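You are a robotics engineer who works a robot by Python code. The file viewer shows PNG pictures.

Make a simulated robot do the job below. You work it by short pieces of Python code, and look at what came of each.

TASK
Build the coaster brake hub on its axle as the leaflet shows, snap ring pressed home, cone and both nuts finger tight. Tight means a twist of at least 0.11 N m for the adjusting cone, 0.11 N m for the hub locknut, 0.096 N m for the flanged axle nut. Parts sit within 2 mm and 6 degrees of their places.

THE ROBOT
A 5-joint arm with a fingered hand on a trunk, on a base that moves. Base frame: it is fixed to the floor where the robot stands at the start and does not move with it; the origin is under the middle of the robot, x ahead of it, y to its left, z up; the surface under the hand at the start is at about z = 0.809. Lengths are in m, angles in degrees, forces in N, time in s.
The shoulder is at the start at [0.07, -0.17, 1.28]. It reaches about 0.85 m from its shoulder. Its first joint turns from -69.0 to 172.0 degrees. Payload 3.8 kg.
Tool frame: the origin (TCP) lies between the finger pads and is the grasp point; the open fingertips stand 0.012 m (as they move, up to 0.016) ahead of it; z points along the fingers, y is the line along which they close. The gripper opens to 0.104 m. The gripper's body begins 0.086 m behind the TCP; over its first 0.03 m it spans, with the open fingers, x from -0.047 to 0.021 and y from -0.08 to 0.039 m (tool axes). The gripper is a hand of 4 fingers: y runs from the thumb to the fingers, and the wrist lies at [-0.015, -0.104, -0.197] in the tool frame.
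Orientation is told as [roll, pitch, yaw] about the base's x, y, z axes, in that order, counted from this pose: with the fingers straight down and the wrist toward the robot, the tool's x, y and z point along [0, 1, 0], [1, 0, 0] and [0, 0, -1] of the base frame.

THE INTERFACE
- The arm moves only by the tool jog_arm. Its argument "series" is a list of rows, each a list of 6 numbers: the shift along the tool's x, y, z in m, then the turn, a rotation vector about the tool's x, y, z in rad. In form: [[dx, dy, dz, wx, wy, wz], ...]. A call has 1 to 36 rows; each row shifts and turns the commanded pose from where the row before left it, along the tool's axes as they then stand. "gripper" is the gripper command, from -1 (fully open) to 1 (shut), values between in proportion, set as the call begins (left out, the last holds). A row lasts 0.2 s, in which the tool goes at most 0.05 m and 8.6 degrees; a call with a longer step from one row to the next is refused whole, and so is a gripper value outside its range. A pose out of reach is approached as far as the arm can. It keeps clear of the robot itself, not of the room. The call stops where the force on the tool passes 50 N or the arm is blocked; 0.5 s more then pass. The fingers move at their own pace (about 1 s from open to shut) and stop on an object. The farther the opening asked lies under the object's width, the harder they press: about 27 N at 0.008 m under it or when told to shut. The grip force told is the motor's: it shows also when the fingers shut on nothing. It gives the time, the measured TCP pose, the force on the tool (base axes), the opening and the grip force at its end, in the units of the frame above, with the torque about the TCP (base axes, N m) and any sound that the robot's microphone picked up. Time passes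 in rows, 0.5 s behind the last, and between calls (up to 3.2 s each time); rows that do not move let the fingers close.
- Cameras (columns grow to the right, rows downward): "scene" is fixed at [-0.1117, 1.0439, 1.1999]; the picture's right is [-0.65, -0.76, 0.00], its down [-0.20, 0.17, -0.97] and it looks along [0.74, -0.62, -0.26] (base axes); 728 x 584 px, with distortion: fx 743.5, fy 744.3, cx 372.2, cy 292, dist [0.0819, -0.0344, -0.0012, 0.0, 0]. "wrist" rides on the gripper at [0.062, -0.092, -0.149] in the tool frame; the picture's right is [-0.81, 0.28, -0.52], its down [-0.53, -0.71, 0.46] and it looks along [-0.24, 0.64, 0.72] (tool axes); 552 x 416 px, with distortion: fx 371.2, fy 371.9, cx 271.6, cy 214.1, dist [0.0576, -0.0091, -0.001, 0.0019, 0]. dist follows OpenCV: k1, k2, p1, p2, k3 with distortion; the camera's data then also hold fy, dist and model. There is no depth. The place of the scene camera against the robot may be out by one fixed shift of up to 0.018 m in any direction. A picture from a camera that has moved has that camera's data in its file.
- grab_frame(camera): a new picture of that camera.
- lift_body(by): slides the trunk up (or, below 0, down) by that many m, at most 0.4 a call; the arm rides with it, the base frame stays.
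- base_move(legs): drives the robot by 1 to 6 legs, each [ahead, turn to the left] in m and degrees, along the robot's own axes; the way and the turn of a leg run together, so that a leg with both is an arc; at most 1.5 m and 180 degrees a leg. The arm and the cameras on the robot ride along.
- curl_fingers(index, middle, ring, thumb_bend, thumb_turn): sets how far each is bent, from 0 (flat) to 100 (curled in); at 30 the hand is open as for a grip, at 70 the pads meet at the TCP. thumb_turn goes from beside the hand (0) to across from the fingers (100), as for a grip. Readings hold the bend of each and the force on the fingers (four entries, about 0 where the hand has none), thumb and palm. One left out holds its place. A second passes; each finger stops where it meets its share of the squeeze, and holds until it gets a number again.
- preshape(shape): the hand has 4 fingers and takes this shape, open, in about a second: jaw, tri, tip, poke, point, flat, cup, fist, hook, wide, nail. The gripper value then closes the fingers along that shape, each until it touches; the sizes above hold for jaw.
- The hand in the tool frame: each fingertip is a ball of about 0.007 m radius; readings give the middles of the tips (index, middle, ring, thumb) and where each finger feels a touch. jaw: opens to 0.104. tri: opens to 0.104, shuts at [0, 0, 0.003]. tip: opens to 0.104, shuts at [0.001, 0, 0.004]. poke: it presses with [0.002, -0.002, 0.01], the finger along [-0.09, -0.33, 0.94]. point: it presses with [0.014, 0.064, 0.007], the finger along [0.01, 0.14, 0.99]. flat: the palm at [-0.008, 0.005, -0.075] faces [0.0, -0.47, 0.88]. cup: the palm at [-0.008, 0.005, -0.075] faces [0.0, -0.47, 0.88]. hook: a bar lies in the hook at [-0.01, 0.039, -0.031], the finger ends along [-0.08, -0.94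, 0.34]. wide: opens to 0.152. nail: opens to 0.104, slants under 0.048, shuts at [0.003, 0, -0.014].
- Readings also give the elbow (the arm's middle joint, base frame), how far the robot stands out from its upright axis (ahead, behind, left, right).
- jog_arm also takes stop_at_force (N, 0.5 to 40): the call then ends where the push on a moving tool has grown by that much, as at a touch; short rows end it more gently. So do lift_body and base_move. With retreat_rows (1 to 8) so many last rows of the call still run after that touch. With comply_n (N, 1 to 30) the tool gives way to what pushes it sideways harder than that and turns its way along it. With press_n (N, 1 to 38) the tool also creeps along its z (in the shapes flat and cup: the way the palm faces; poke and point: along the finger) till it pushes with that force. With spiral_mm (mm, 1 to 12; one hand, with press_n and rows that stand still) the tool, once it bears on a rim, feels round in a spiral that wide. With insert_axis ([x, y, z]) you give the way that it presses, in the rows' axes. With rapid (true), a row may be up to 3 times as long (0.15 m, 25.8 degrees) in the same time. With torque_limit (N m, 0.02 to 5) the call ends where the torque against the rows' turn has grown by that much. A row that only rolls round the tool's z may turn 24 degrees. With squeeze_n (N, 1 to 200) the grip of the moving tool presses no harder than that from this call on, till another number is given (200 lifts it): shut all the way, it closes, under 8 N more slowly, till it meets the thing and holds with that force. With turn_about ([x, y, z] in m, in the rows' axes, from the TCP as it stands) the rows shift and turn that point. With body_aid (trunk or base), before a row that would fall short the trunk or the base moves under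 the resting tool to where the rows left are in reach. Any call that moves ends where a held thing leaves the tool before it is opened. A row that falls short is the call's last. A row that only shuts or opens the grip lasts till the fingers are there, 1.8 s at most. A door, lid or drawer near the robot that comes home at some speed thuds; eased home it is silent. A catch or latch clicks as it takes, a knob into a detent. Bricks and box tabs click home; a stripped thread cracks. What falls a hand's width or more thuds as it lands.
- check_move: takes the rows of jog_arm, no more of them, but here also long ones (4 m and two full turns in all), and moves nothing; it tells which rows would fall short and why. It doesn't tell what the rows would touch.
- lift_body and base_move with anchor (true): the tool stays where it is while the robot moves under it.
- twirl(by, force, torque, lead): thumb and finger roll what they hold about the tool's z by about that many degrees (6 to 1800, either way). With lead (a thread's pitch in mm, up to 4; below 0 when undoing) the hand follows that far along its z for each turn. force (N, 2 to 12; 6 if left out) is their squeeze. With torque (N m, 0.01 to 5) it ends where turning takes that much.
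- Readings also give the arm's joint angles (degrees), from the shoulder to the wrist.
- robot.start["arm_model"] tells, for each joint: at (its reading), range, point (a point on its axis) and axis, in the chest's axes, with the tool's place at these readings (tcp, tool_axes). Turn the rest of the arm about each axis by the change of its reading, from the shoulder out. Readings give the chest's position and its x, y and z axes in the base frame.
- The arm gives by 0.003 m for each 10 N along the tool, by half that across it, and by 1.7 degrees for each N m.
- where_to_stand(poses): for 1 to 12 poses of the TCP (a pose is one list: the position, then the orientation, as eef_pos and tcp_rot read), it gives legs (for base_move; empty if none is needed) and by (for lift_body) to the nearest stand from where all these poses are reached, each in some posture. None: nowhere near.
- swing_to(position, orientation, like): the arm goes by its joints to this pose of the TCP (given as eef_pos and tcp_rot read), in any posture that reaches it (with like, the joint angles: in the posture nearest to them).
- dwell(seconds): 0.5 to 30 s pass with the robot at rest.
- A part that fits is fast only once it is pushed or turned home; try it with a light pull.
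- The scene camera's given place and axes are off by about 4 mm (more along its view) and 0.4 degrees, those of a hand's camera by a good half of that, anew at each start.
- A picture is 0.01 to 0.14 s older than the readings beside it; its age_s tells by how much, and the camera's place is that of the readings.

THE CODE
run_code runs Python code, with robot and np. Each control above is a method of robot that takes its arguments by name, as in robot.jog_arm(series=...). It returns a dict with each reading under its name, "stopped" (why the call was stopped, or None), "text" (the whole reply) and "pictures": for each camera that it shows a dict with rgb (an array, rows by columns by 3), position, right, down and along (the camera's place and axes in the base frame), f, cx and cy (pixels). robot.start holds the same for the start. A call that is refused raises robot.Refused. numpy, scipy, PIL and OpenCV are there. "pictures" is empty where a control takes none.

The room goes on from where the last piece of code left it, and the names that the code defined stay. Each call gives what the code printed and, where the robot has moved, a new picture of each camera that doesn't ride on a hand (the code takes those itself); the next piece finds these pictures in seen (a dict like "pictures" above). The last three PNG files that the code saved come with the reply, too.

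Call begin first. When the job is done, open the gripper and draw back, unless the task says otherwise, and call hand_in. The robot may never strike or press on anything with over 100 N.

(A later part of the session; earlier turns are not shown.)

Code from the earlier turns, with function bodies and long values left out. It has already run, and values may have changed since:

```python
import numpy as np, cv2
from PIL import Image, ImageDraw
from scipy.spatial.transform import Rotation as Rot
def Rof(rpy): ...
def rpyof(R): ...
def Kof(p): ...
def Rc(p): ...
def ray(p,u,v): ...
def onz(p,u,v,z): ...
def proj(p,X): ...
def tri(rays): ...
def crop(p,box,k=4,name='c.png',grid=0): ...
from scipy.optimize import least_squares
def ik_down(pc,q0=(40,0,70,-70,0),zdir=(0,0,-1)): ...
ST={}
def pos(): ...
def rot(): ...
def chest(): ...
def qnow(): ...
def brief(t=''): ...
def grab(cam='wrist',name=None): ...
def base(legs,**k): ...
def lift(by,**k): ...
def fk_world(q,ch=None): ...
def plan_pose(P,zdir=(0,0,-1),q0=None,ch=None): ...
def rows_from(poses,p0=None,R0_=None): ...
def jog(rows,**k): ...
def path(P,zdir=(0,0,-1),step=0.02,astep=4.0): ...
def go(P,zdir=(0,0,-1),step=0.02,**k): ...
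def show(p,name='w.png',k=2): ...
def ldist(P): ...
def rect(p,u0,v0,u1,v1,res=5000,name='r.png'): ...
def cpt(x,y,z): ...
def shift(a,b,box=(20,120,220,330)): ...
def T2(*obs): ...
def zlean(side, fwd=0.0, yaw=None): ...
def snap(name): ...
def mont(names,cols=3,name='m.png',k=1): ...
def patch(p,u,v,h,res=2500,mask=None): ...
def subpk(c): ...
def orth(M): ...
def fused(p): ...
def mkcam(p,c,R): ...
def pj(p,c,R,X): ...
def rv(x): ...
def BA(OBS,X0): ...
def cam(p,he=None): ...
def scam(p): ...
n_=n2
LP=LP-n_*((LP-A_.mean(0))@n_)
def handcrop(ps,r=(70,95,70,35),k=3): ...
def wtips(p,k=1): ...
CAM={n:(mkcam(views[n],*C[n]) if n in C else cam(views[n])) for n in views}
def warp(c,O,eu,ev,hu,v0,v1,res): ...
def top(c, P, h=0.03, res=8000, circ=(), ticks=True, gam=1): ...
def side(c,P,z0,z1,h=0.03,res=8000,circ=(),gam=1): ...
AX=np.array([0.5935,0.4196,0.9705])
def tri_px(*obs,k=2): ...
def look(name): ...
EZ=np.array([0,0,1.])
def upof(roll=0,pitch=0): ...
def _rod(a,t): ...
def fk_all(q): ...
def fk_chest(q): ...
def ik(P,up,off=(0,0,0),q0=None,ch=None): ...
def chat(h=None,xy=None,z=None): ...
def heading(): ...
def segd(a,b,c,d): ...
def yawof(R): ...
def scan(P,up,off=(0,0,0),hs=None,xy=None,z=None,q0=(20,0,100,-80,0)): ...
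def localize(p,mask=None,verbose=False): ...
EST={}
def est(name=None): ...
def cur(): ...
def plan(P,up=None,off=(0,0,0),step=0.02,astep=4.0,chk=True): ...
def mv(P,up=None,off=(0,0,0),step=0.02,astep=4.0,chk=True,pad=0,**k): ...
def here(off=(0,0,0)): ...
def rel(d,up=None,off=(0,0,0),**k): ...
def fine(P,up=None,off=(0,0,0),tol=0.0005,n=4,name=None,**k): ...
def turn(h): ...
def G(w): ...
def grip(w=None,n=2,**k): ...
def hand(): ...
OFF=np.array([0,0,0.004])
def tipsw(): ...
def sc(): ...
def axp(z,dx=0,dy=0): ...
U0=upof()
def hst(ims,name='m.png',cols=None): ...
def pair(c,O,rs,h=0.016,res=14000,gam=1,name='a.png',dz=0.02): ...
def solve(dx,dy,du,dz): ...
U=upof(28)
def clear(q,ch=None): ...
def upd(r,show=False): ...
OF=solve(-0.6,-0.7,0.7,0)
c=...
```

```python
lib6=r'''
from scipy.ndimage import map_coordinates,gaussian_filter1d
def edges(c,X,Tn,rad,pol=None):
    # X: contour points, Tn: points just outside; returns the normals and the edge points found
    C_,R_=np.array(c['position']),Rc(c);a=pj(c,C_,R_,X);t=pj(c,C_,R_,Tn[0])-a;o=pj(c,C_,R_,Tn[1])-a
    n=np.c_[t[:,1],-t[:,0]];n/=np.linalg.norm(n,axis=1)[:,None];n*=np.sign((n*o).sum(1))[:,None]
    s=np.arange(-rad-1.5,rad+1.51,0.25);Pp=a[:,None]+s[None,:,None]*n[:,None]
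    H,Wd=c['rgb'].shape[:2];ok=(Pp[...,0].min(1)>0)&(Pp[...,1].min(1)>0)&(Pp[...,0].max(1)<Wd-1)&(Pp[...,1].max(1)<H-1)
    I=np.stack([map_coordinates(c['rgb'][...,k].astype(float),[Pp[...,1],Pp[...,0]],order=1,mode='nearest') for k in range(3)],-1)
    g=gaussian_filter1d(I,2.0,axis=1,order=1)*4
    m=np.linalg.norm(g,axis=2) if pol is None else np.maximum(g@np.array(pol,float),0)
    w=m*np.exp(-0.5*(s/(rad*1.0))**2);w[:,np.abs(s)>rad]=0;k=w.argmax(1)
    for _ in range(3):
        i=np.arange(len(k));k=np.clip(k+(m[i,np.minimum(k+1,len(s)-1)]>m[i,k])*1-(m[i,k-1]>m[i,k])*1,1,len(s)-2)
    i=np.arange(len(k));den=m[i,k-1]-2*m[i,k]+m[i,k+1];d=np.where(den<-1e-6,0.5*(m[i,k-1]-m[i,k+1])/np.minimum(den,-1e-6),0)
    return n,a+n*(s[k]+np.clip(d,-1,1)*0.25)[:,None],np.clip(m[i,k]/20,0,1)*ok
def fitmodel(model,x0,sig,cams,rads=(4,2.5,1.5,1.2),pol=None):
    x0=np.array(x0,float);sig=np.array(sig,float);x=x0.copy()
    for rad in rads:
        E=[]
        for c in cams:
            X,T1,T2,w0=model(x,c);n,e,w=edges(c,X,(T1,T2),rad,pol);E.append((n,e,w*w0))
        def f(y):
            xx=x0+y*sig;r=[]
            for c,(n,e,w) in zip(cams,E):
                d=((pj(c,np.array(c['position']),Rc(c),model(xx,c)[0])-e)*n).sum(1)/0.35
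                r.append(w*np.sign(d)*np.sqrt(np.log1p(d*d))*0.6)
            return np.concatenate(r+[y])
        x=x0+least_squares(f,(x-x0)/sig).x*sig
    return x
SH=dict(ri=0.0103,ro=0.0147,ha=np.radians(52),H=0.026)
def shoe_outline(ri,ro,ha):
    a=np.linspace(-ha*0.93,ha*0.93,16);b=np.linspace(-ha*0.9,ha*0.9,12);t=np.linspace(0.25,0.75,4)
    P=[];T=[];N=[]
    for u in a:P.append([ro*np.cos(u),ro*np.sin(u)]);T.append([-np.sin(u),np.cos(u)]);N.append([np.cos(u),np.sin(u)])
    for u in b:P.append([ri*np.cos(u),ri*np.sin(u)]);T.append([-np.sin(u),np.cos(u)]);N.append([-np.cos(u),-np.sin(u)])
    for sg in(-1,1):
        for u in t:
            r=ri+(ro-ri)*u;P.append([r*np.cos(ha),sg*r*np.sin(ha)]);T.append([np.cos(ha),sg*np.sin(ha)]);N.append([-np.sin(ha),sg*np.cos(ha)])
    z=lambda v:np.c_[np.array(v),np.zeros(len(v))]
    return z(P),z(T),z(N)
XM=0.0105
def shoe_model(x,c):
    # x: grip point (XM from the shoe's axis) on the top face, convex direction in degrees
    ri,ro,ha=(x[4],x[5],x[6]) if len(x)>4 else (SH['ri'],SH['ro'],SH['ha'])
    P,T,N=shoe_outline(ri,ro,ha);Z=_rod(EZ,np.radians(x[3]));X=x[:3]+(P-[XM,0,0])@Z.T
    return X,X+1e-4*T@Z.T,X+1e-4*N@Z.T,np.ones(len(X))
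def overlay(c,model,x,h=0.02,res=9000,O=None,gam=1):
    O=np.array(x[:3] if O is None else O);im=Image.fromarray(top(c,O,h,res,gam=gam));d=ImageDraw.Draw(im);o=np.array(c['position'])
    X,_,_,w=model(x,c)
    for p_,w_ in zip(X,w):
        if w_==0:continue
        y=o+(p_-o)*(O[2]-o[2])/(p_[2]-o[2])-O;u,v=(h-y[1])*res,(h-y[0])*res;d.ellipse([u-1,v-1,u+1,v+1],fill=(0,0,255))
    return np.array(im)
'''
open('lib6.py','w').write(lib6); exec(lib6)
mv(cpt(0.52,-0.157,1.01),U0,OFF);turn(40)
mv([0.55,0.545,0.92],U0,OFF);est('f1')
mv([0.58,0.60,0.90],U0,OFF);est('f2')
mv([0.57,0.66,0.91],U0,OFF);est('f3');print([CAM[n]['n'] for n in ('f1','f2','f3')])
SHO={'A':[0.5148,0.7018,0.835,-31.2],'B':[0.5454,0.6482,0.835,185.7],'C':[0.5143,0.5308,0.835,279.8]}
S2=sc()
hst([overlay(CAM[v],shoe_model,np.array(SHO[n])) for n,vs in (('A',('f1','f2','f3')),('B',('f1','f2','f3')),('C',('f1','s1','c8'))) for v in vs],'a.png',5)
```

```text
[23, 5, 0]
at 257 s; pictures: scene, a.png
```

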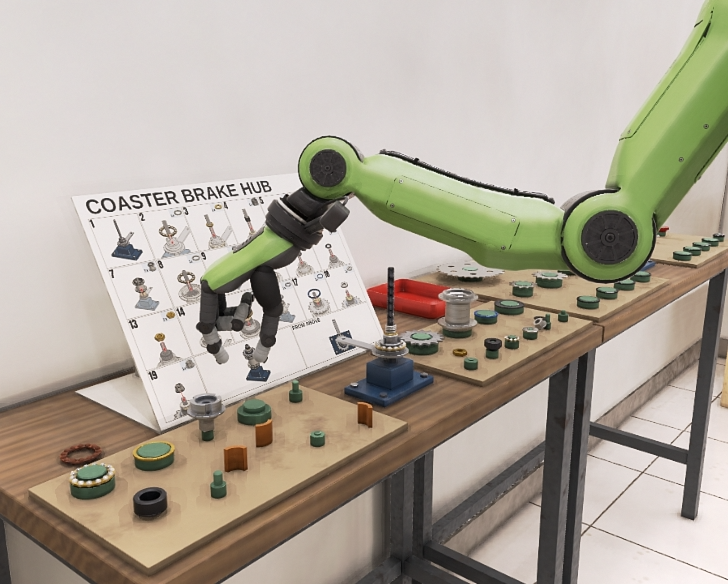

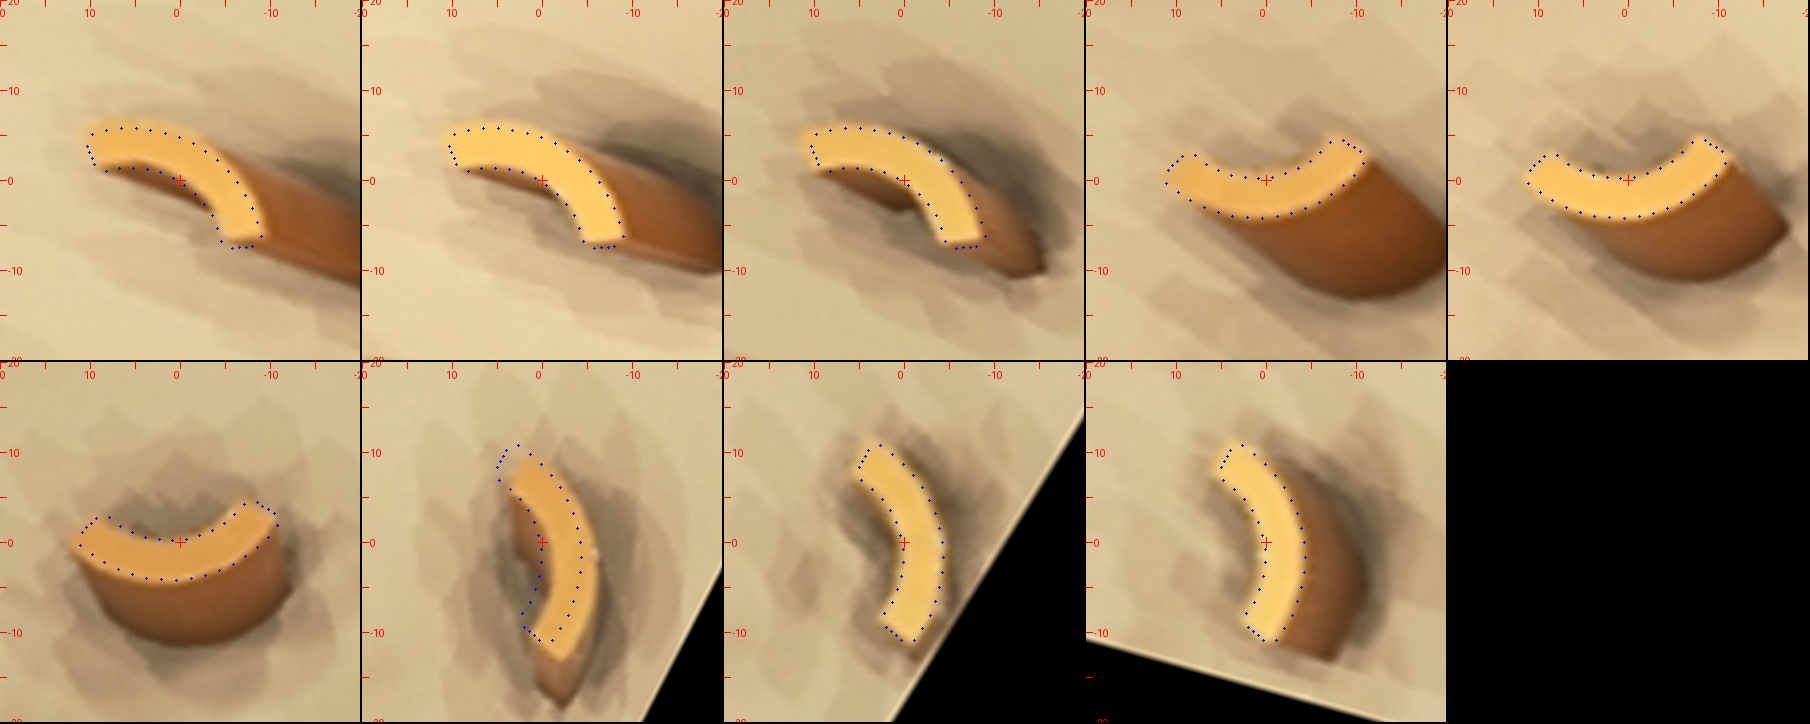

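```python
x=fitmodel(shoe_model,SHO['B']+[0.0103,0.0147,np.radians(52)],[.002,.002,.001,5,.001,.001,.1],[CAM[v] for v in ('f1','f2','f3','s1','d4','d5')]);print(x,np.degrees(x[6]))
SH.update(ri=x[4],ro=x[5],ha=x[6]);SHO['C']=[0.5128,0.529,0.835,279.8]
for n,vs in (('A',('f1','f2','f3','d4','s2')),('B',('f1','f2','f3','s1','d4')),('C',('f1',))):
    SHO[n]=fitmodel(shoe_model,SHO[n],[.002,.002,.0003,5],[CAM[v] for v in vs]);print(n,SHO[n])
lib7=r'''
def handcaps(w,shape='tip'):
    h=w/2+0.007
    if shape=='nail':
        idx=[(0.002,h,-0.014),(0.003,h+0.017,-0.019),(0.008,h+0.028,-0.04),(0.012,0.037,-0.078)];th=[(0.002,-h,-0.015),(0.002,-h-0.022,-0.021),(0.002,-0.045,-0.055),(0.004,-0.025,-0.09)]
    else:
        xi=0.009 if shape=='tri' else 0.0
        idx=[(xi,h,0.004),(xi+0.002,0.7*h+0.015,-0.010),(xi+0.005,0.4*h+0.029,-0.033),(0.012,0.037,-0.078)];th=[(0,-h,0.003),(0,-0.68*h-0.017,-0.017),(0.002,-0.25*h-0.031,-0.052),(0.004,-0.025,-0.09)]
    C=[]
    for i in range(3): C.append(('index%d'%i,idx[i],idx[i+1],(0.0072,0.008,0.009)[i]));C.append(('thumb%d'%i,th[i],th[i+1],(0.008,0.010,0.019)[i]))
    if shape=='tri':
        m=[(-0.009,p[1],p[2]) for p in idx]
        for i in range(3):C.append(('middle%d'%i,m[i],m[i+1],0.008))
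    for n,x in ((('middle',-0.009),) if shape!='tri' else ())+(('ring',-0.026),):
        C+=[(n+'0',(x,-0.004,-0.05),(x,0.002,-0.033),0.008),(n+'1',(x,0.002,-0.033),(x,0.03,-0.032),0.008),(n+'2',(x,0.03,-0.032),(x,0.037,-0.078),0.009)]
    for x in(-0.033,-0.012,0.009): C.append(('palm',(x,0.035,-0.082),(x*0.7,-0.035,-0.118),0.016))
    return C
def handclear(t,R,w,obs,shape='tip',skip=()):
    out=[]
    for n,a,b,r in handcaps(w,shape):
        P=t+(np.array(a)+(np.array(b)-np.array(a))*np.linspace(0,1,10)[:,None])@R.T
        for k,(x,y,rr,zt) in obs.items():
            if k in skip: continue
            d=np.hypot(np.maximum(np.hypot(P[:,0]-x,P[:,1]-y)-rr,0),np.maximum(P[:,2]-zt,0)).min()-r;out.append((round(float(d)*1e3,1),n,k))
        out.append((round(float(((P-LP)@n_).min()-r)*1e3,1),n,'leaflet'))
    return sorted(out)[:3]
def stands(P,up,off,psi,xs,ys,hs,tol=2.0):
    out=[]
    for x in xs:
        for y in ys:
            if x*0.9854+y*0.1702>0.15: continue
            b=np.degrees(np.arctan2(P[1]-y,P[0]-x))
            for dh in hs:
                ch=chat(b+dh,(x,y));q,e,R=ik(P,up,off,(15,0,95,-60,0),ch)
                if e<1e-3 and abs((yawof(R)-psi+180)%360-180)<tol: out.append((round(x,3),round(y,3),round(b+dh),round(float(yawof(R)),1),q.round().tolist(),clear(q,ch)))
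    return out
'''
open('lib7.py','w').write(lib7); exec(lib7)
PARTS={'cage1':(0.5733,0.827,0.021,0.829),'peg2':(0.6117,0.6212,0.02,0.829),'spacer':(0.5864,0.7584,0.021,0.826),'driver':(0.598,0.689,0.0215,0.859),'clutch':(0.4968,0.8029,0.015,0.829),'pegc':(0.4823,0.7395,0.007,0.836),'pegs':(0.633,0.543,0.007,0.836),'pegw':(0.513,0.597,0.009,0.826),
 'A':(*SHO['A'][:2],0.012,0.835),'B':(*SHO['B'][:2],0.012,0.835),'C':(*SHO['C'][:2],0.012,0.835),'axle':(AX[0],AX[1],0.0045,AX[2]),'cone':(AX[0],AX[1],0.025,0.858),'shell':(0.684,0.2,0.03,0.875),'sprocket':(0.664,0.297,0.035,0.829)}
def slotP(a,d=0,z=0.889): return axp(z,(XM+d)*np.cos(np.radians(a)),(XM+d)*np.sin(np.radians(a)))
def tab(P,roll,xy,dhs=(0,10,20,30,40)):
    b=np.degrees(np.arctan2(P[1]-xy[1],P[0]-xy[0]));print('roll',roll,'xy',xy,'b %.1f d %.3f'%(b,np.hypot(P[0]-xy[0],P[1]-xy[1])))
    for o in scan(P,upof(roll),OFF,[round(b+d) for d in dhs],xy): print('   ',o[0],float(o[1]),o[2],o[3])
cxy=tuple(chest()[0][:2].round(3))
PB=np.r_[SHO['B'][:2],0.8315]
tab(PB,-45,cxy);tab(slotP(159.8),-45,cxy);tab(slotP(159.8),-45,(0.05,0.38))
tab(slotP(39.8),40,(0.02,0.64));tab(slotP(279.8),18,cxy)
```

```text
[  0.5457   0.6485   0.834  186.7661   0.01     0.0148   0.926 ] 53.05652626308079
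A [  0.5156   0.7023   0.835  -29.2153]
B [  0.5455   0.6482   0.835  186.8492]
C [  0.5128   0.5292   0.835  279.0511]
roll -45 xy (np.float64(0.055), np.float64(0.316)) b 34.1 d 0.592
    34 94.3 [8.0, -20.0, 78.0, -34.0, -83.0] (0.055, 'cam-table')
    44 95.2 [6.0, -10.0, 85.0, -36.0, -71.0] (0.054, 'cam-table')
    54 96.5 [1.0, 1.0, 92.0, -37.0, -58.0] (0.052, 'cam-table')
    64 99.1 [-5.0, 13.0, 97.0, -37.0, -43.0] (0.05, 'cam-table')
    74 104.8 [-16.0, 28.0, 100.0, -32.0, -25.0] (0.044, 'cam-table')
roll -45 xy (np.float64(0.055), np.float64(0.316)) b 11.5 d 0.539
    21 74.0 [-3.0, -15.0, 106.0, -48.0, -77.0] (0.065, 'wrist-axle')
    31 75.4 [-7.0, -2.0, 111.0, -49.0, -62.0] (0.065, 'wrist-axle')
    41 78.3 [-13.0, 13.0, 116.0, -48.0, -43.0] (0.064, 'wrist-axle')
    51 86.4 [-25.0, 34.0, 119.0, -40.0, -21.0] (0.063, 'wrist-axle')
roll -45 xy (0.05, 0.38) b 4.6 d 0.535
    15 67.3 [-4.0, -14.0, 107.0, -49.0, -77.0] (0.065, 'wrist-axle')
    25 68.9 [-8.0, -1.0, 112.0, -49.0, -60.0] (0.065, 'wrist-axle')
    35 72.1 [-14.0, 14.0, 117.0, -48.0, -42.0] (0.065, 'wrist-axle')
    45 81.7 [-27.0, 36.0, 119.0, -38.0, -20.0] (0.064, 'wrist-axle')
roll 40 xy (0.02, 0.64) b -20.2 d 0.620
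    -20 -47.3 [14.0, -13.0, 84.0, -47.0, 38.0] (0.057, 'wrist-axle')
    -10 -48.4 [10.0, -2.0, 91.0, -49.0, 52.0] (0.057, 'wrist-axle')
    0 -49.0 [4.0, 10.0, 97.0, -50.0, 67.0] (0.057, 'wrist-axle')
    10 -48.7 [-4.0, 24.0, 102.0, -49.0, 85.0] (0.057, 'wrist-axle')
    20 -44.8 [-17.0, 41.0, 105.0, -44.0, 107.0] (0.056, 'wrist-axle')
roll 18 xy (np.float64(0.055), np.float64(0.316)) b 9.8 d 0.548
    10 9.4 [11.0, -16.0, 95.0, -69.0, 5.0] (0.048, 'wrist-axle')
    20 4.2 [7.0, -5.0, 103.0, -70.0, 21.0] (0.048, 'wrist-axle')
    30 -0.6 [2.0, 7.0, 109.0, -71.0, 39.0] (0.047, 'wrist-axle')
    40 -5.4 [-6.0, 20.0, 114.0, -72.0, 60.0] (0.047, 'wrist-axle')
    50 -10.9 [-16.0, 34.0, 118.0, -74.0, 85.0] (0.046, 'wrist-axle')
at 257 s; pictures: none, as the robot has not moved
```

```python
def best_heading(P,up,off,psi,lo=-5,hi=45):
    c=chest()[0];b=np.degrees(np.arctan2(P[1]-c[1],P[0]-c[0]));o=scan(P,up,off,np.arange(round(b+lo),round(b+hi),1.0))
    k=min(o,key=lambda t:abs((t[1]-psi+180)%360-180));print('heading',k);return float(k[0])
OP=np.array([0,-0.0005,0.0037]);U=upof(18)
for n in 'ABC':SHO[n][2]=0.8342
T=np.r_[SHO['C'][:2],0.8305];h=best_heading(T,U,OP,9.05)
q,e,R=ik(T,U,OP,ch=chat(h));print(handclear(T-R@OP,R,0.034,PARTS,skip='C'))
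mv([0.53,0.60,0.99],U0,OFF);grip(0.034,squeeze_n=20);turn(h)
mv(T+[0,0,0.12],U,OP);mv(T+[0,0,0.018],U,OP,stop_at_force=4);c=fine(T+[0,0,0.018],U,OP,tol=0.0006);brief();hand()
hst([overlay(c,shoe_model,SHO['C'],0.03,7000),side(sc(),T,0.80,0.86,0.04,7000)],'a.png')
```

```text
heading (np.float64(55.0), np.float64(16.6), [-13.0, 17.0, 110.0, -59.0, 54.0], (0.073, 'wrist-table'))
[(47.5, 'palm', 'cone'), (49.0, 'index0', 'pegw'), (50.5, 'palm', 'axle')]
fine err [0.1 0.5 0.4] rpy [18.2  0.  16. ] n 18 it 3
 t 271.2 p [0.513, 0.5282, 0.8519] rpy [18.3, 0.0, 16.0] F [0.8, 0.7, -1.0] T [-0.01, 0.01, 0.03] op 0.0303 g 0.1 q [-13.2, 17.3, 113.6, -62.1, 55.1] base [0.0582, 0.3168, 55.1] cz 1.3388
op 0.0303 g 0.1 ff [0.1, 0.1, 0.0, 0.0, 0.0, 0.0] bend [56.0, 93.0, 95.0, 58.0, 100.0] tips [[-0.6, 23.2, 4.1], [-8.7, -3.7, -47.6], [-25.2, -6.5, -56.2], [0.0, -25.0, 2.4]] {}
at 271 s; pictures: scene, a.png
```

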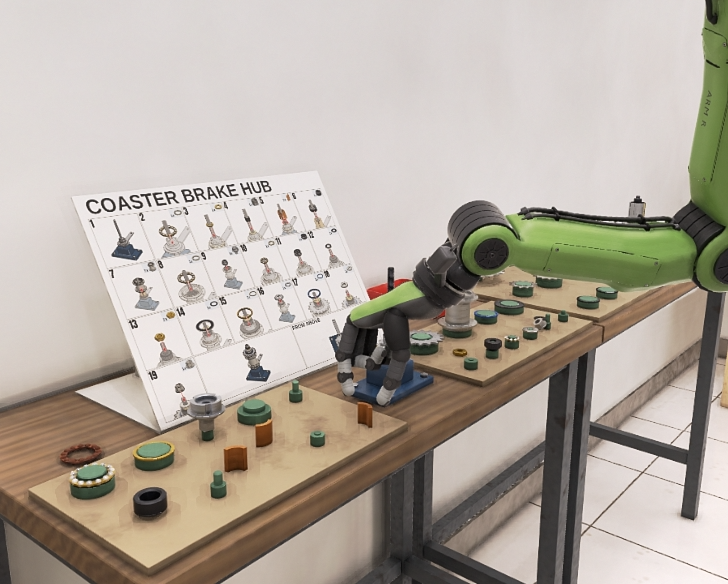

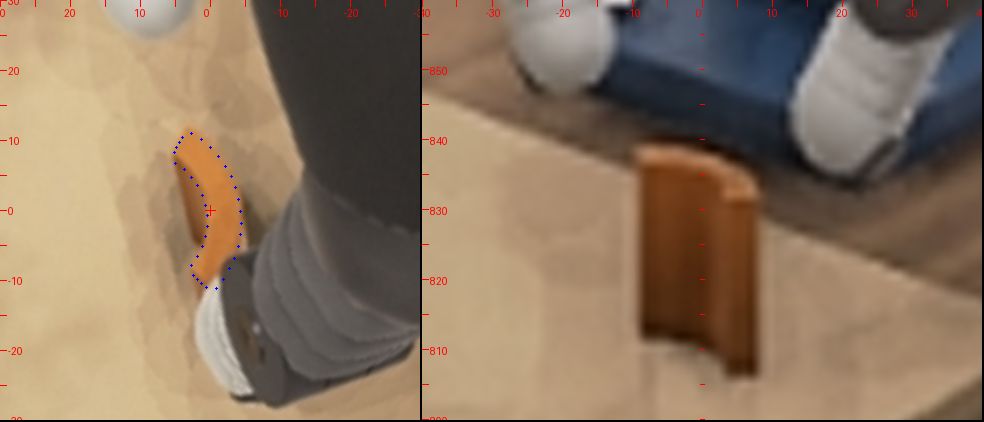

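```python
for z in (1.30,1.26,1.22):
    print(z)
    for o in scan(T,U,OP,[45,50,55,60,65,70],z=z): print('  ',o[0],float(o[1]),o[2],o[3])
print('place');
for z in (1.339,1.38):
  for o in scan(slotP(279.8),U,OP,[5,8,11,14],z=z): print('  ',z,o[0],float(o[1]),o[2],o[3])
```

```text
1.3
   45 17.3 [-5.0, 5.0, 113.0, -67.0, 36.0] (0.073, 'wrist-table')
   50 15.9 [-9.0, 11.0, 115.0, -67.0, 46.0] (0.073, 'wrist-table')
   55 14.8 [-13.0, 18.0, 117.0, -67.0, 56.0] (0.073, 'wrist-table')
   60 14.0 [-17.0, 26.0, 119.0, -66.0, 68.0] (0.073, 'wrist-table')
   65 13.9 [-23.0, 34.0, 121.0, -65.0, 80.0] (0.073, 'wrist-table')
   70 15.9 [-31.0, 43.0, 122.0, -62.0, 93.0] (0.073, 'wrist-table')
1.26
   45 16.8 [-4.0, 5.0, 119.0, -75.0, 37.0] (0.073, 'wrist-table')
   50 14.6 [-7.0, 12.0, 122.0, -76.0, 47.0] (0.073, 'wrist-table')
   55 12.5 [-11.0, 20.0, 124.0, -76.0, 59.0] (0.073, 'wrist-table')
   60 10.5 [-16.0, 27.0, 126.0, -76.0, 71.0] (0.073, 'wrist-table')
   65 8.6 [-22.0, 36.0, 128.0, -76.0, 85.0] (0.073, 'wrist-table')
   70 6.9 [-29.0, 45.0, 129.0, -76.0, 100.0] (0.073, 'wrist-table')
1.22
   45 16.2 [-1.0, 6.0, 125.0, -84.0, 37.0] (0.073, 'wrist-table')
   50 13.1 [-4.0, 13.0, 128.0, -85.0, 48.0] (0.073, 'wrist-table')
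   55 10.0 [-8.0, 21.0, 130.0, -86.0, 61.0] (0.073, 'wrist-table')
   60 6.5 [-13.0, 29.0, 132.0, -87.0, 74.0] (0.073, 'wrist-table')
   65 2.2 [-18.0, 36.0, 134.0, -89.0, 89.0] (0.073, 'wrist-table')
   70 -4.1 [-23.0, 43.0, 135.0, -94.0, 104.0] (0.073, 'wrist-table')
place
   1.339 5 12.3 [13.0, -20.0, 91.0, -68.0, -3.0] (0.048, 'wrist-axle')
   1.339 8 10.6 [12.0, -18.0, 93.0, -69.0, 1.0] (0.048, 'wrist-axle')
   1.339 11 8.9 [11.0, -15.0, 96.0, -69.0, 6.0] (0.048, 'wrist-axle')
   1.339 14 7.3 [10.0, -12.0, 98.0, -69.0, 11.0] (0.048, 'wrist-axle')
   1.38 5 10.1 [12.0, -19.0, 84.0, -60.0, -1.0] (0.048, 'wrist-axle')
   1.38 8 8.7 [11.0, -17.0, 87.0, -60.0, 3.0] (0.048, 'wrist-axle')
   1.38 11 7.4 [10.0, -14.0, 89.0, -61.0, 7.0] (0.048, 'wrist-axle')
   1.38 14 6.2 [9.0, -11.0, 91.0, -61.0, 12.0] (0.048, 'wrist-axle')
at 271 s; pictures: none, as the robot has not moved
```

```python
rel([0,0,0.145],U,OP);lift(1.22-chest()[0][2]);brief()
h=best_heading(T,U,OP,9.5);turn(h)
mv(T+[0,0,0.018],U,OP,stop_at_force=4);c=fine(T+[0,0,0.018],U,OP,tol=0.0006);brief()
x=fitmodel(shoe_model,SHO['C'],[.002,.002,.0001,3],[c,CAM['f1']]);print(x);T[:2]=x[:2]
mv(T,U,OP,step=0.004,stop_at_force=2.5);c=fine(T,U,OP,tol=0.0004);brief();hand()
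hst([overlay(c,shoe_model,x,0.03,7000),side(sc(),T,0.80,0.86,0.04,7000)],'a.png')
```

```text
t 275.2 p [0.5136, 0.5277, 0.8783] rpy [17.9, -0.1, 7.3] F [0.1, -0.1, 0.0] T [0.0, 0.01, -0.01] op 0.0303 g 0.0 q [-2.8, 21.0, 135.8, -97.2, 61.5] base [0.0582, 0.3168, 55.1] cz 1.2211
heading (np.float64(56.0), np.float64(9.8), [-9.0, 22.0, 130.0, -86.0, 63.0], (0.073, 'wrist-table'))
fine err [ 0.4 -0.1 -0.5] rpy [18.3 -0.   8.1] n 22 it 3
 t 279.4 p [0.5123, 0.5276, 0.852] rpy [18.3, 0.0, 8.1] F [0.7, -0.2, -0.7] T [0.01, 0.0, 0.0] op 0.0303 g 0.0 q [-7.0, 22.2, 133.2, -90.4, 64.0] base [0.0554, 0.3135, 55.9] cz 1.2211
[  0.5131   0.5292   0.8342 279.2131]
fine err [ 0.1  0.  -0.4] rpy [18.1 -0.2  9.8] n 13 it 1
 t 281.5 p [0.5127, 0.5286, 0.8349] rpy [18.0, -0.2, 9.8] F [-0.4, -0.8, 0.6] T [-0.01, 0.01, -0.02] op 0.0303 g 0.1 q [-8.8, 22.0, 130.6, -85.7, 62.8] base [0.0554, 0.3135, 55.9] cz 1.2211
op 0.0303 g 0.1 ff [0.1, 0.0, 0.1, 0.0, 0.0, 0.0] bend [56.0, 93.0, 95.0, 58.0, 100.0] tips [[-0.6, 23.2, 4.1], [-8.7, -3.7, -47.6], [-25.2, -6.5, -56.2], [0.0, -25.0, 2.4]] {}
at 282 s; pictures: scene, a.png
```

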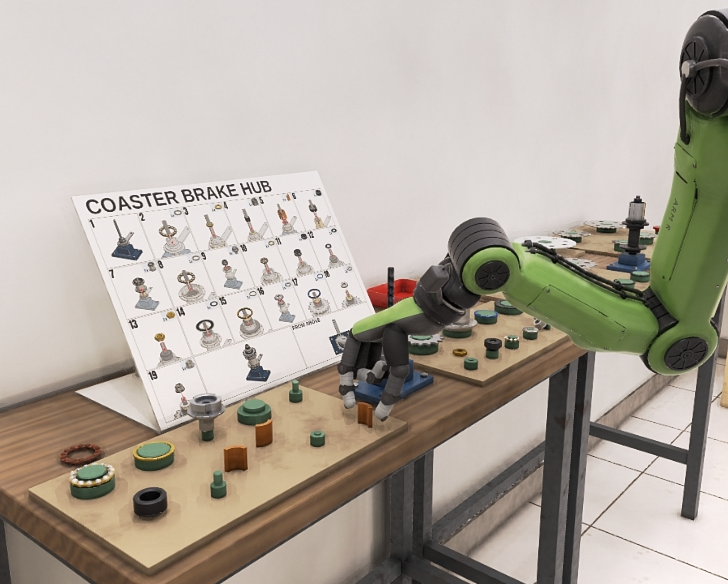

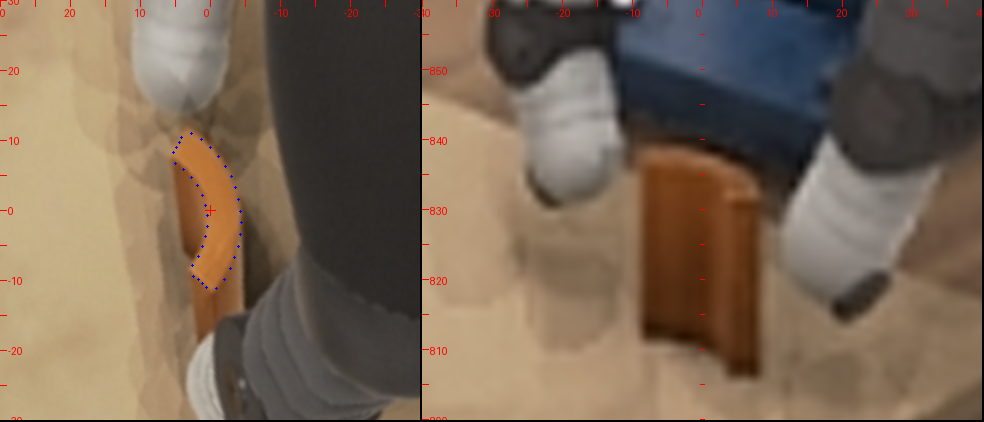

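```python
def shoe6(x,c):
    # x: grip point on the top face, yaw, tilt about the shoe's X (radial) and Y (chord) in degrees
    Z=_rod(EZ,np.radians(x[3]))@rv(np.radians([x[4],x[5],0]));ri,ro,ha,H=SH['ri'],SH['ro'],SH['ha'],0.025
    P,T,N=shoe_outline(ri,ro,ha);w=np.ones(len(P));cl=(np.array(c['position'])-x[:3])@Z+[XM,0,0]
    L=[];LT=[];LN=[];lw=[]
    cor=[np.array([r*np.cos(a),r*np.sin(a),0]) for r in(ri,ro) for a in(-ha,ha)]
    ang=np.arctan2(cl[1],cl[0]);cand=list(cor)
    for sg in(-1,1):
        a=(ang+sg*np.pi/2+np.pi)%(2*np.pi)-np.pi;a=np.clip(a,-ha,ha);cand.append(np.array([ro*np.cos(a),ro*np.sin(a),0]))
    sd=np.array([-np.sin(ang),np.cos(ang),0]);v=[p@sd for p in cand]
    for p,sg in((cand[int(np.argmin(v))],-1),(cand[int(np.argmax(v))],1)):
        for z in np.linspace(0.003,H-0.002,12): L.append(p-[0,0,z]);LT.append(EZ);LN.append(sd*sg);lw.append(1)
    P=np.r_[P,L];T=np.r_[T,LT];N=np.r_[N,LN];w=np.r_[w,lw]
    X=x[:3]+(P-[XM,0,0])@Z.T
    if OCC is not None: w=w*visible(c,X)
    return X,X+1e-4*T@Z.T,X+1e-4*N@Z.T,w
OCC=None
def setocc(shape='tip',w=None):
    global OCC
    t,R=cur();w=ST['opening']+0.002 if w is None else w;S_=[]
    for n,a,b,r in handcaps(w,shape):
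        for s in np.linspace(0,1,7):S_.append(np.r_[t+R@(np.array(a)+(np.array(b)-np.array(a))*s),r+0.0006])
    for z in np.arange(0.87,AX[2],0.003):S_.append(np.r_[AX[:2],z,0.005])
    OCC=np.array(S_)
def visible(c,X):
    o=np.array(c['position']);D=X-o;L=np.linalg.norm(D,axis=1);D=D/L[:,None];V=OCC[:,:3]-o;s=D@V.T
    d2=(V*V).sum(1)[None]-s*s;return ~(((d2<OCC[:,3]**2)&(s<L[:,None]+0.003)).any(1))
def overlay_s(c,model,x,O,z0,z1,h=0.02,res=9000,gam=1):
    im=Image.fromarray(side(c,O,z0,z1,h,res,gam=gam));d=ImageDraw.Draw(im);o=np.array(c['position']);P=np.r_[O[:2],0];f=P-o;f[2]=0;f/=np.linalg.norm(f);eu=np.cross(f,EZ)
    X,_,_,w=model(x,c)
    for p_,w_ in zip(X,w):
        if w_==0:continue
        y=o+(p_-o)*((P-o)@f)/((p_-o)@f);u,v=(h+(y-P)@eu)*res,(z1-y[2])*res;d.ellipse([u-1,v-1,u+1,v+1],fill=(0,0,255))
    return np.array(im)
def totool(x):
    t,R=cur();Z=_rod(EZ,np.radians(x[3]))@rv(np.radians([x[4],x[5],0]));return R.T@(x[:3]-t),R.T@Z
def toworld(o,Zt):
    t,R=cur();Z=R@Zt;yaw=np.arctan2(Z[1,0],Z[0,0]);r_=Rot.from_matrix(_rod(EZ,-yaw)@Z).as_rotvec();return np.r_[t+R@o,np.degrees(yaw)%360,np.degrees(r_[:2])]
def fitheld(HELD,sig=(.0015,.0015,.001,4,3,4),show=True):
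    c=est();s_=sc();setocc();x0=toworld(*HELD);x=fitmodel(shoe6,x0,sig,[c,s_],rads=(3,2,1.5,1.2));print('pred',x0,'\nfit ',x)
    if show: hst([overlay(c,shoe6,x,0.025,9000,O=x[:3]-[0,0,0.005]),overlay_s(s_,shoe6,x,x[:3],x[2]-0.035,x[2]+0.015,0.03,9000)],'a.png')
    return x
HELD=totool(np.r_[x,0,0])
grip(None,n=3,squeeze_n=5);hand()
rel([0,0,0.03],off=OP,step=0.006);hand();x=fitheld(HELD)
```

```text
STOPPED: stopped in row 2: the held thing left the tool; the commanded pose is now the measured one
op 0.0002 g 1.4 ff [0.1, 0.1, 0.0, 0.0, 0.2, 0.0] bend [68.0, 93.0, 95.0, 71.0, 100.0] tips [[1.4, 6.6, 3.8], [-8.7, -3.7, -47.6], [-25.0, -7.8, -54.3], [-0.2, -6.7, 3.2]] {}
op 0.0002 g 5.1 ff [0.0, 0.0, 0.1, 0.0, 0.0, 0.0] bend [69.0, 100.0, 100.0, 70.0, 100.0] tips [[1.3, 4.8, 4.0], [-9.7, -2.2, -57.2], [-25.0, -5.1, -64.0], [0.3, -5.1, 2.7]] {}
pred [  0.5144   0.5276   0.863  276.9482   0.1875  -0.0829] 
fit  [  0.5141   0.5271   0.8632 276.8992  -0.1473  -0.7602]
at 285 s; pictures: scene, a.png
```

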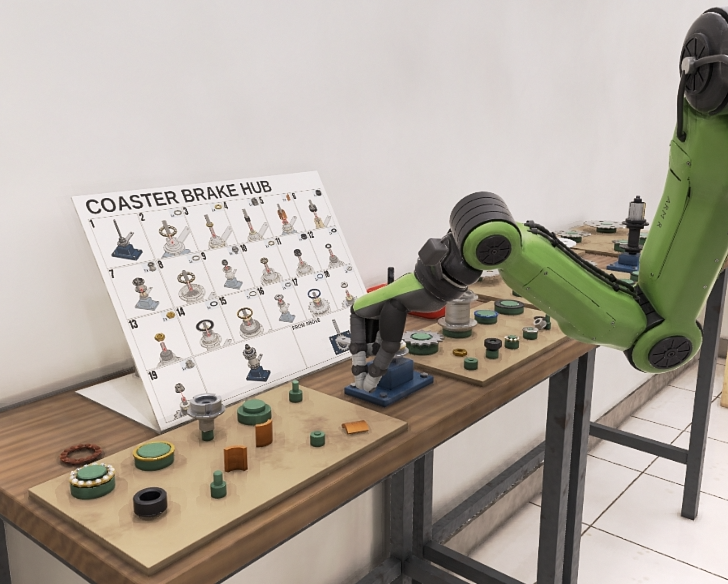

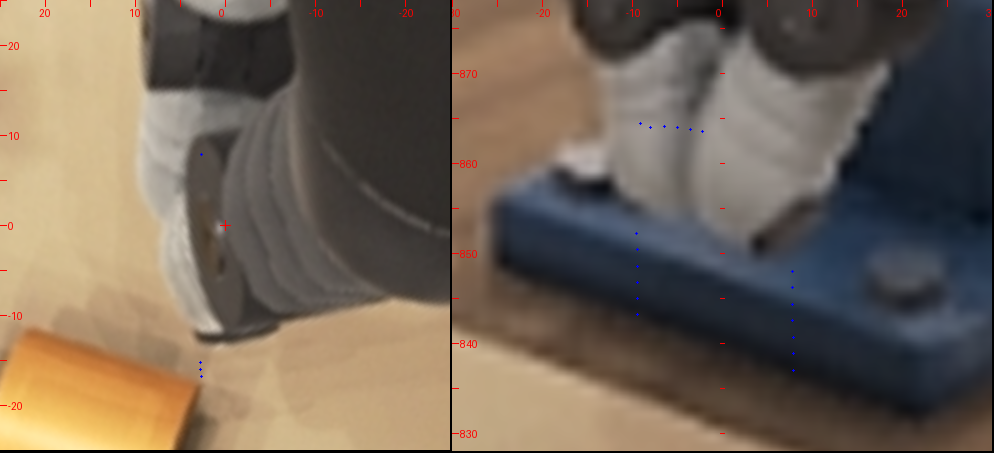

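```python
OCC=None
rel([0,0,0.04],U,OP);lift(1.32-chest()[0][2]);grip(0.02,squeeze_n=10)
mv([0.55,0.52,1.0],U0,OP);turn(42)
mv([0.54,0.53,0.90],U0,OP);c1=est('g1')
mv([0.52,0.56,0.90],U0,OP);c2=est('g2')
hst([top(c1,[0.495,0.552,0.814],0.035,7000),top(c2,[0.495,0.552,0.814],0.035,7000),side(sc(),[0.495,0.552],0.79,0.84,0.035,7000)],'b.png')
mv([0.54,0.53,1.0],U0,OP);turn(28);mv(axp(0.99),U0,OP);fine(axp(0.985),U0,OP,tol=0.0006);mv(axp(0.958),U0,OP,step=0.01,stop_at_force=3);fine(axp(0.958),U0,OP,tol=0.0006)
r=jog([[0]*6]*5);print('free',ST['mean force'])
grip(None,n=2,squeeze_n=5);hand();r=jog([[0]*6]*5);print(ST['mean force'])
for i in range(6):
    jog([[0,0,-0.0012,0,0,0]]+[[0]*6]*4);print(ST['mean force'],ST['finger forces'],ST['eef_pos'][2],ST.get('touch'))
jog([[0]*6]*3);print(ST['mean force'])
grip(0.025);rel([0,0,0.04],U0,OP)
```

```text
fine err [-0.2 -0.2 -0.2] rpy [ 0.1 -0.3 26.6] n 60 it 2
fine err [-0.7  0.1  0.2] rpy [-0.1 -0.5 26.7] n 52 it 4
free [-0.23, -0.07, 0.01]
op 0.0047 g 5.2 ff [4.7, 0.0, 0.1, 0.0, 5.1, 0.0] bend [67.0, 98.0, 100.0, 68.0, 100.0] tips [[1.3, 8.9, 4.8], [-8.0, -3.5, -54.1], [-25.7, -6.9, -61.5], [0.9, -10.9, 2.9]] {'touch': [[0.0012, 0.0036, 0.0037], None, None, [0.0, -0.0047, 0.0041]]}
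[-0.36, -0.53, 0.01]
[0.23, -1.04, -1.32] [4.5, 0.0, 0.0, 0.0, 4.7, 0.0] 0.9606 [[0.0005, 0.0042, 0.0038], None, None, [0.0, -0.005, 0.0034]]
[0.48, -0.69, -2.41] [4.4, 0.1, 0.0, 0.0, 4.5, 0.0] 0.962 [[0.0004, 0.0044, 0.004], None, None, [-0.0004, -0.0046, 0.0028]]
[0.43, 0.97, -2.79] [5.2, 0.1, 0.0, 0.0, 4.1, 0.0] 0.9638 [[0.0002, 0.004, 0.0043], None, None, [-0.0003, -0.0054, 0.0031]]
[-0.18, 0.47, -3.51] [4.5, 0.0, 0.0, 0.0, 4.7, 0.0] 0.9651 [[0.0005, 0.0034, 0.0043], None, None, [-0.0002, -0.0051, 0.0026]]
[-1.3, -0.76, -3.11] [3.7, 0.1, 0.1, 0.1, 5.2, 0.0] 0.9658 [[0.0009, 0.0033, 0.0039], None, None, [0.0003, -0.0062, 0.0031]]
[-0.52, -0.28, -2.98] [4.0, 0.1, 0.0, 0.0, 4.7, 0.0] 0.9692 [[0.0013, 0.0047, 0.0038], None, None, [0.0003, -0.0051, 0.0024]]
[-0.31, -0.72, -3.07]
at 320 s; pictures: scene, b.png
```

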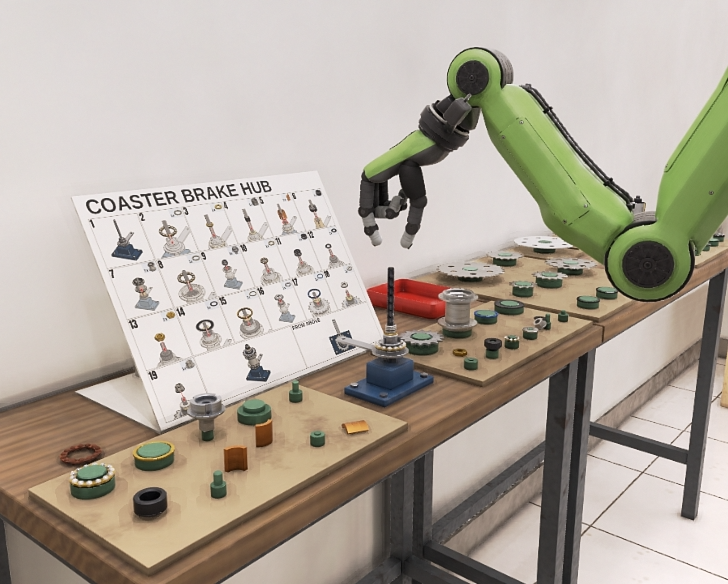

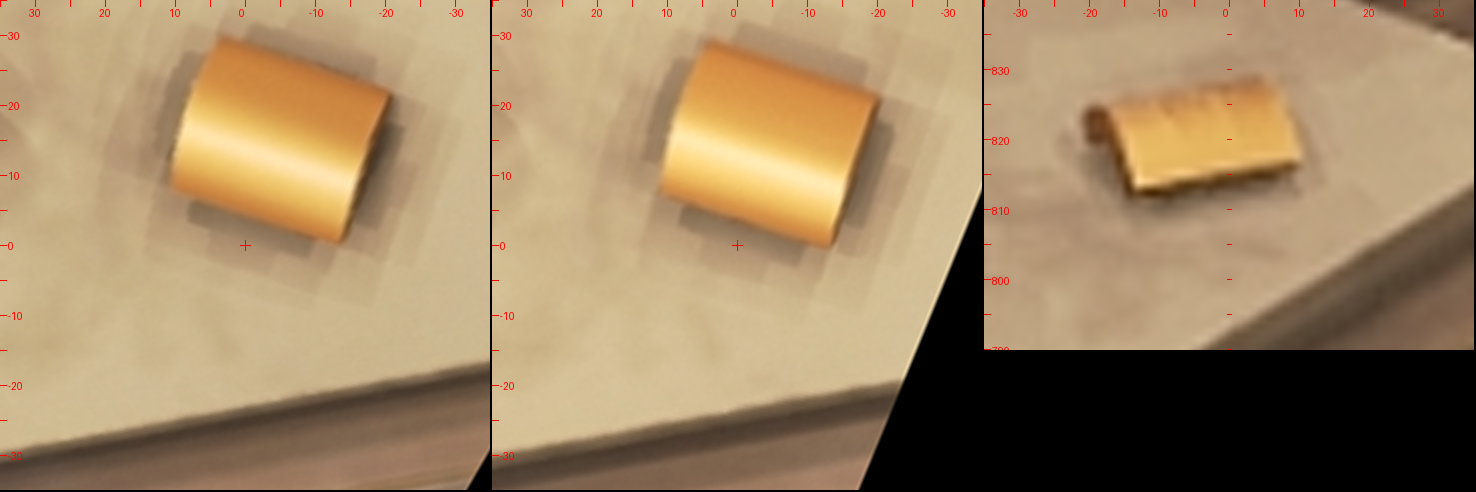

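```python
PARTS['C']=(0.510,0.547,0.017,0.818)
XC=SH['ro']*np.cos(SH['ha'])
def corner(x,dz=0.0035):
    a=np.radians(x[3]);return np.array([x[0]+(XC-XM)*np.cos(a),x[1]+(XC-XM)*np.sin(a),x[2]-dz])
OP=np.array([0,-0.0006,0.0034]);U=upof(-45)
lift(1.34-chest()[0][2]);T=corner(SHO['B']);h=best_heading(T,U,OP,SHO['B'][3]-90)
q,e,R=ik(T,U,OP,ch=chat(h),q0=(5,0,90,-40,-60));print(handclear(T-R@OP,R,0.034,PARTS,skip='B'))
mv(cpt(0.55,-0.157,1.0),U0,OP);turn(h);grip(0.034,squeeze_n=10)
mv(T+[0,0,0.13],U,OP);mv(T+[0,0,0.018],U,OP,stop_at_force=4);c=fine(T+[0,0,0.018],U,OP,tol=0.0006);brief();hand()
s_=sc();setocc();x=fitmodel(shoe6,np.r_[SHO['B'],0,0],[.001,.001,.0003,2,.1,.1],[c,s_,CAM['f2'],CAM['s1']]);print(x)
hst([overlay_s(c,shoe6,x,x[:3],0.80,0.86,0.04,7000),overlay_s(s_,shoe6,x,x[:3],0.80,0.86,0.04,7000),c['rgb']],'a.png')
```

```text
heading (np.float64(55.0), np.float64(96.8), [1.0, 2.0, 91.0, -37.0, -57.0], (0.05, 'cam-table'))
[(6.6, 'index1', 'A'), (9.7, 'index0', 'A'), (10.1, 'index2', 'A')]
fine err [-0.7 -1.1  1.5] rpy [-44.8  -0.2  96.5] n 0 it 4
 t 340.6 p [0.5452, 0.6491, 0.8502] rpy [-44.9, -0.2, 96.5] F [-0.9, 0.0, 1.3] T [0.01, 0.04, -0.01] op 0.0297 g 0.0 q [1.0, 2.1, 94.6, -40.0, -56.1] base [0.0558, 0.3158, 55.2] cz 1.341
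op 0.0297 g 0.0 ff [0.1, 0.1, 0.0, 0.0, 0.1, 0.1] bend [56.0, 93.0, 95.0, 58.0, 100.0] tips [[0.3, 23.7, 3.9], [-9.2, -3.0, -47.3], [-25.2, -6.8, -54.5], [0.0, -25.3, 3.6]] {}
[  0.5454   0.6488   0.8344 185.1077  -0.0088  -0.0328]
at 341 s; pictures: scene, a.png
```

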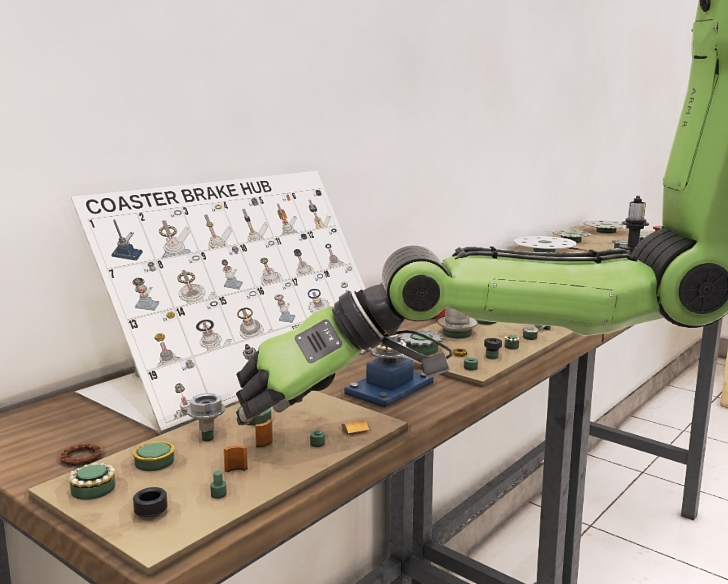

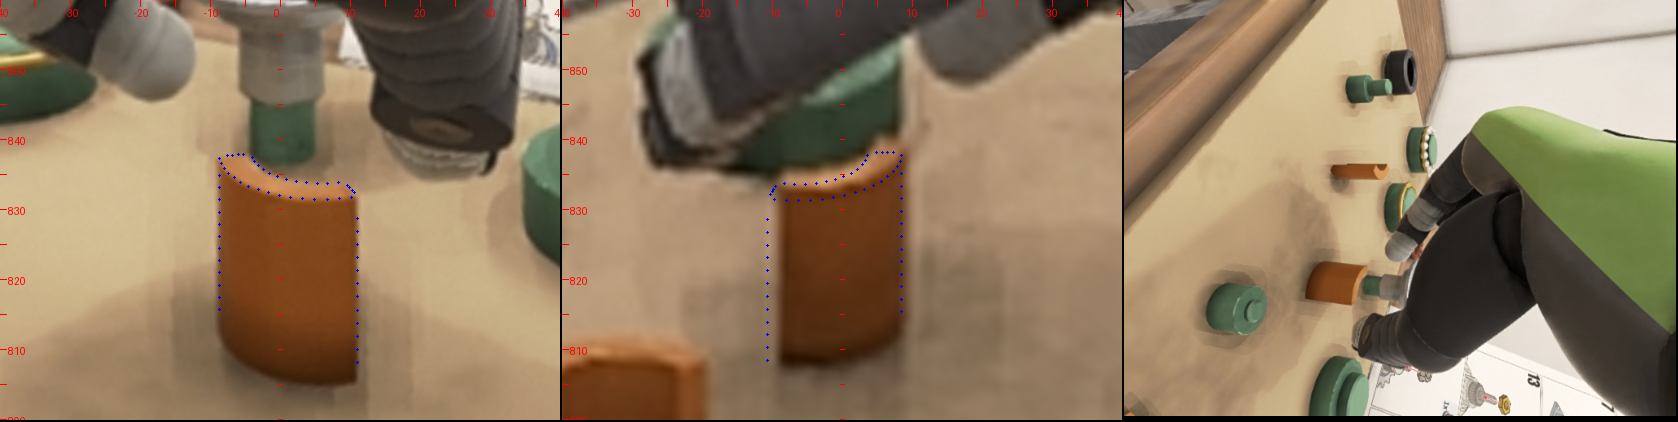

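```python
LM=None
_plan0=plan
def plan(P,up=None,off=(0,0,0),step=0.02,astep=4.0,chk=True):
    rows=_plan0(P,up,off,step,astep,chk);EST['goal']=(np.array(P,float),np.array(off,float),np.linalg.norm(np.array(P)-here(off)),EST.get('time')==ST['time']);return rows
def est(name=None):
    p=snap(name) if name else grab();c=localize(p);c['tips']=np.array(ST['fingertips']);t0=c['tcp'].copy();t=t0.copy()
    g=EST.pop('goal',None)
    if c['n']<4:
        if g is not None and g[3] and g[2]<0.025 and not ST.get('stopped'):
            pr=g[0]-c['R']@g[1]
            if np.abs(pr-t).max()<0.003: t=0.6*t+0.4*pr
        c['position']=c['position']+(t-t0);c['tcp']=t
        if LM is not None:
            EST.update(t=t,R=c['R'],time=ST['time']);setocc(LM[2] if len(LM)>2 else 'tip');m,x=LM[:2];sg=np.r_[[0.0005]*3,[1e-6]*(len(x)-3)]
            d=fitmodel(m,x,sg,[c],rads=(4,2,1.5))[:3]-x[:3];c['position']=c['position']-d;c['tcp']=t-d;c['lm']=d*1e3
    EST.update(t=c['tcp'],R=c['R'],time=ST['time'])
    if name:CAM[name]=c
    return c
xB=np.r_[SHO['B'][:2]+[-0.0001,-0.0001],0.8342,186.5,0,0];LM=(shoe6,xB);T=corner(xB)
c=est();print(c['lm'],here(OP),T)
mv(T+[0,0,0.008],U,OP,step=0.004,stop_at_force=2.5);c=fine(T+[0,0,0.008],U,OP,tol=0.0005,n=2)
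mv(T,U,OP,step=0.004,stop_at_force=2.5);c=fine(T,U,OP,tol=0.0004,n=3);brief();hand();print(c['lm'])
s_=sc()
def tipcirc(c,im,O,z1,h,res):
    im=Image.fromarray(im);d=ImageDraw.Draw(im);o=np.array(c['position']);P=np.r_[O[:2],0];f=P-o;f[2]=0;f/=np.linalg.norm(f);eu=np.cross(f,EZ)
    for p_ in tipsw()[[0,3]]:
        k=((P-o)@f)/((p_-o)@f);y=o+(p_-o)*k;u,v=(h+(y-P)@eu)*res,(z1-y[2])*res;r=0.007*k*res;d.ellipse([u-r,v-r,u+r,v+r],outline=(255,0,0))
    return np.array(im)
hst([tipcirc(k,overlay_s(k,shoe6,xB,xB[:3],0.805,0.855,0.035,9000),xB,0.855,0.035,9000) for k in (c,s_)],'a.png')
```

```text
[-0.1866  0.7074  0.2632] [0.5479 0.6488 0.847 ] [0.5469 0.6483 0.8307]
fine err [0.1 0.1 0.4] rpy [-45.2   0.1  97.1] n 0 it 1
fine err [-0.3  0.3  0. ] rpy [-44.8   0.2  96.6] n 0 it 2
 t 343.8 p [0.5445, 0.6486, 0.8335] rpy [-44.8, 0.1, 96.6] F [0.3, 0.7, -0.3] T [-0.04, 0.01, -0.02] op 0.0297 g 0.1 q [1.1, 2.1, 91.5, -37.2, -56.4] base [0.0558, 0.3158, 55.2] cz 1.341
op 0.0297 g 0.1 ff [0.1, 0.0, 0.0, 0.0, 0.0, 0.0] bend [56.0, 93.0, 95.0, 58.0, 100.0] tips [[0.3, 23.7, 3.9], [-9.2, -3.0, -47.3], [-25.2, -6.8, -54.5], [0.0, -25.3, 3.6]] {}
[-0.2088  0.616   0.2192]
at 344 s; pictures: scene, a.png
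```

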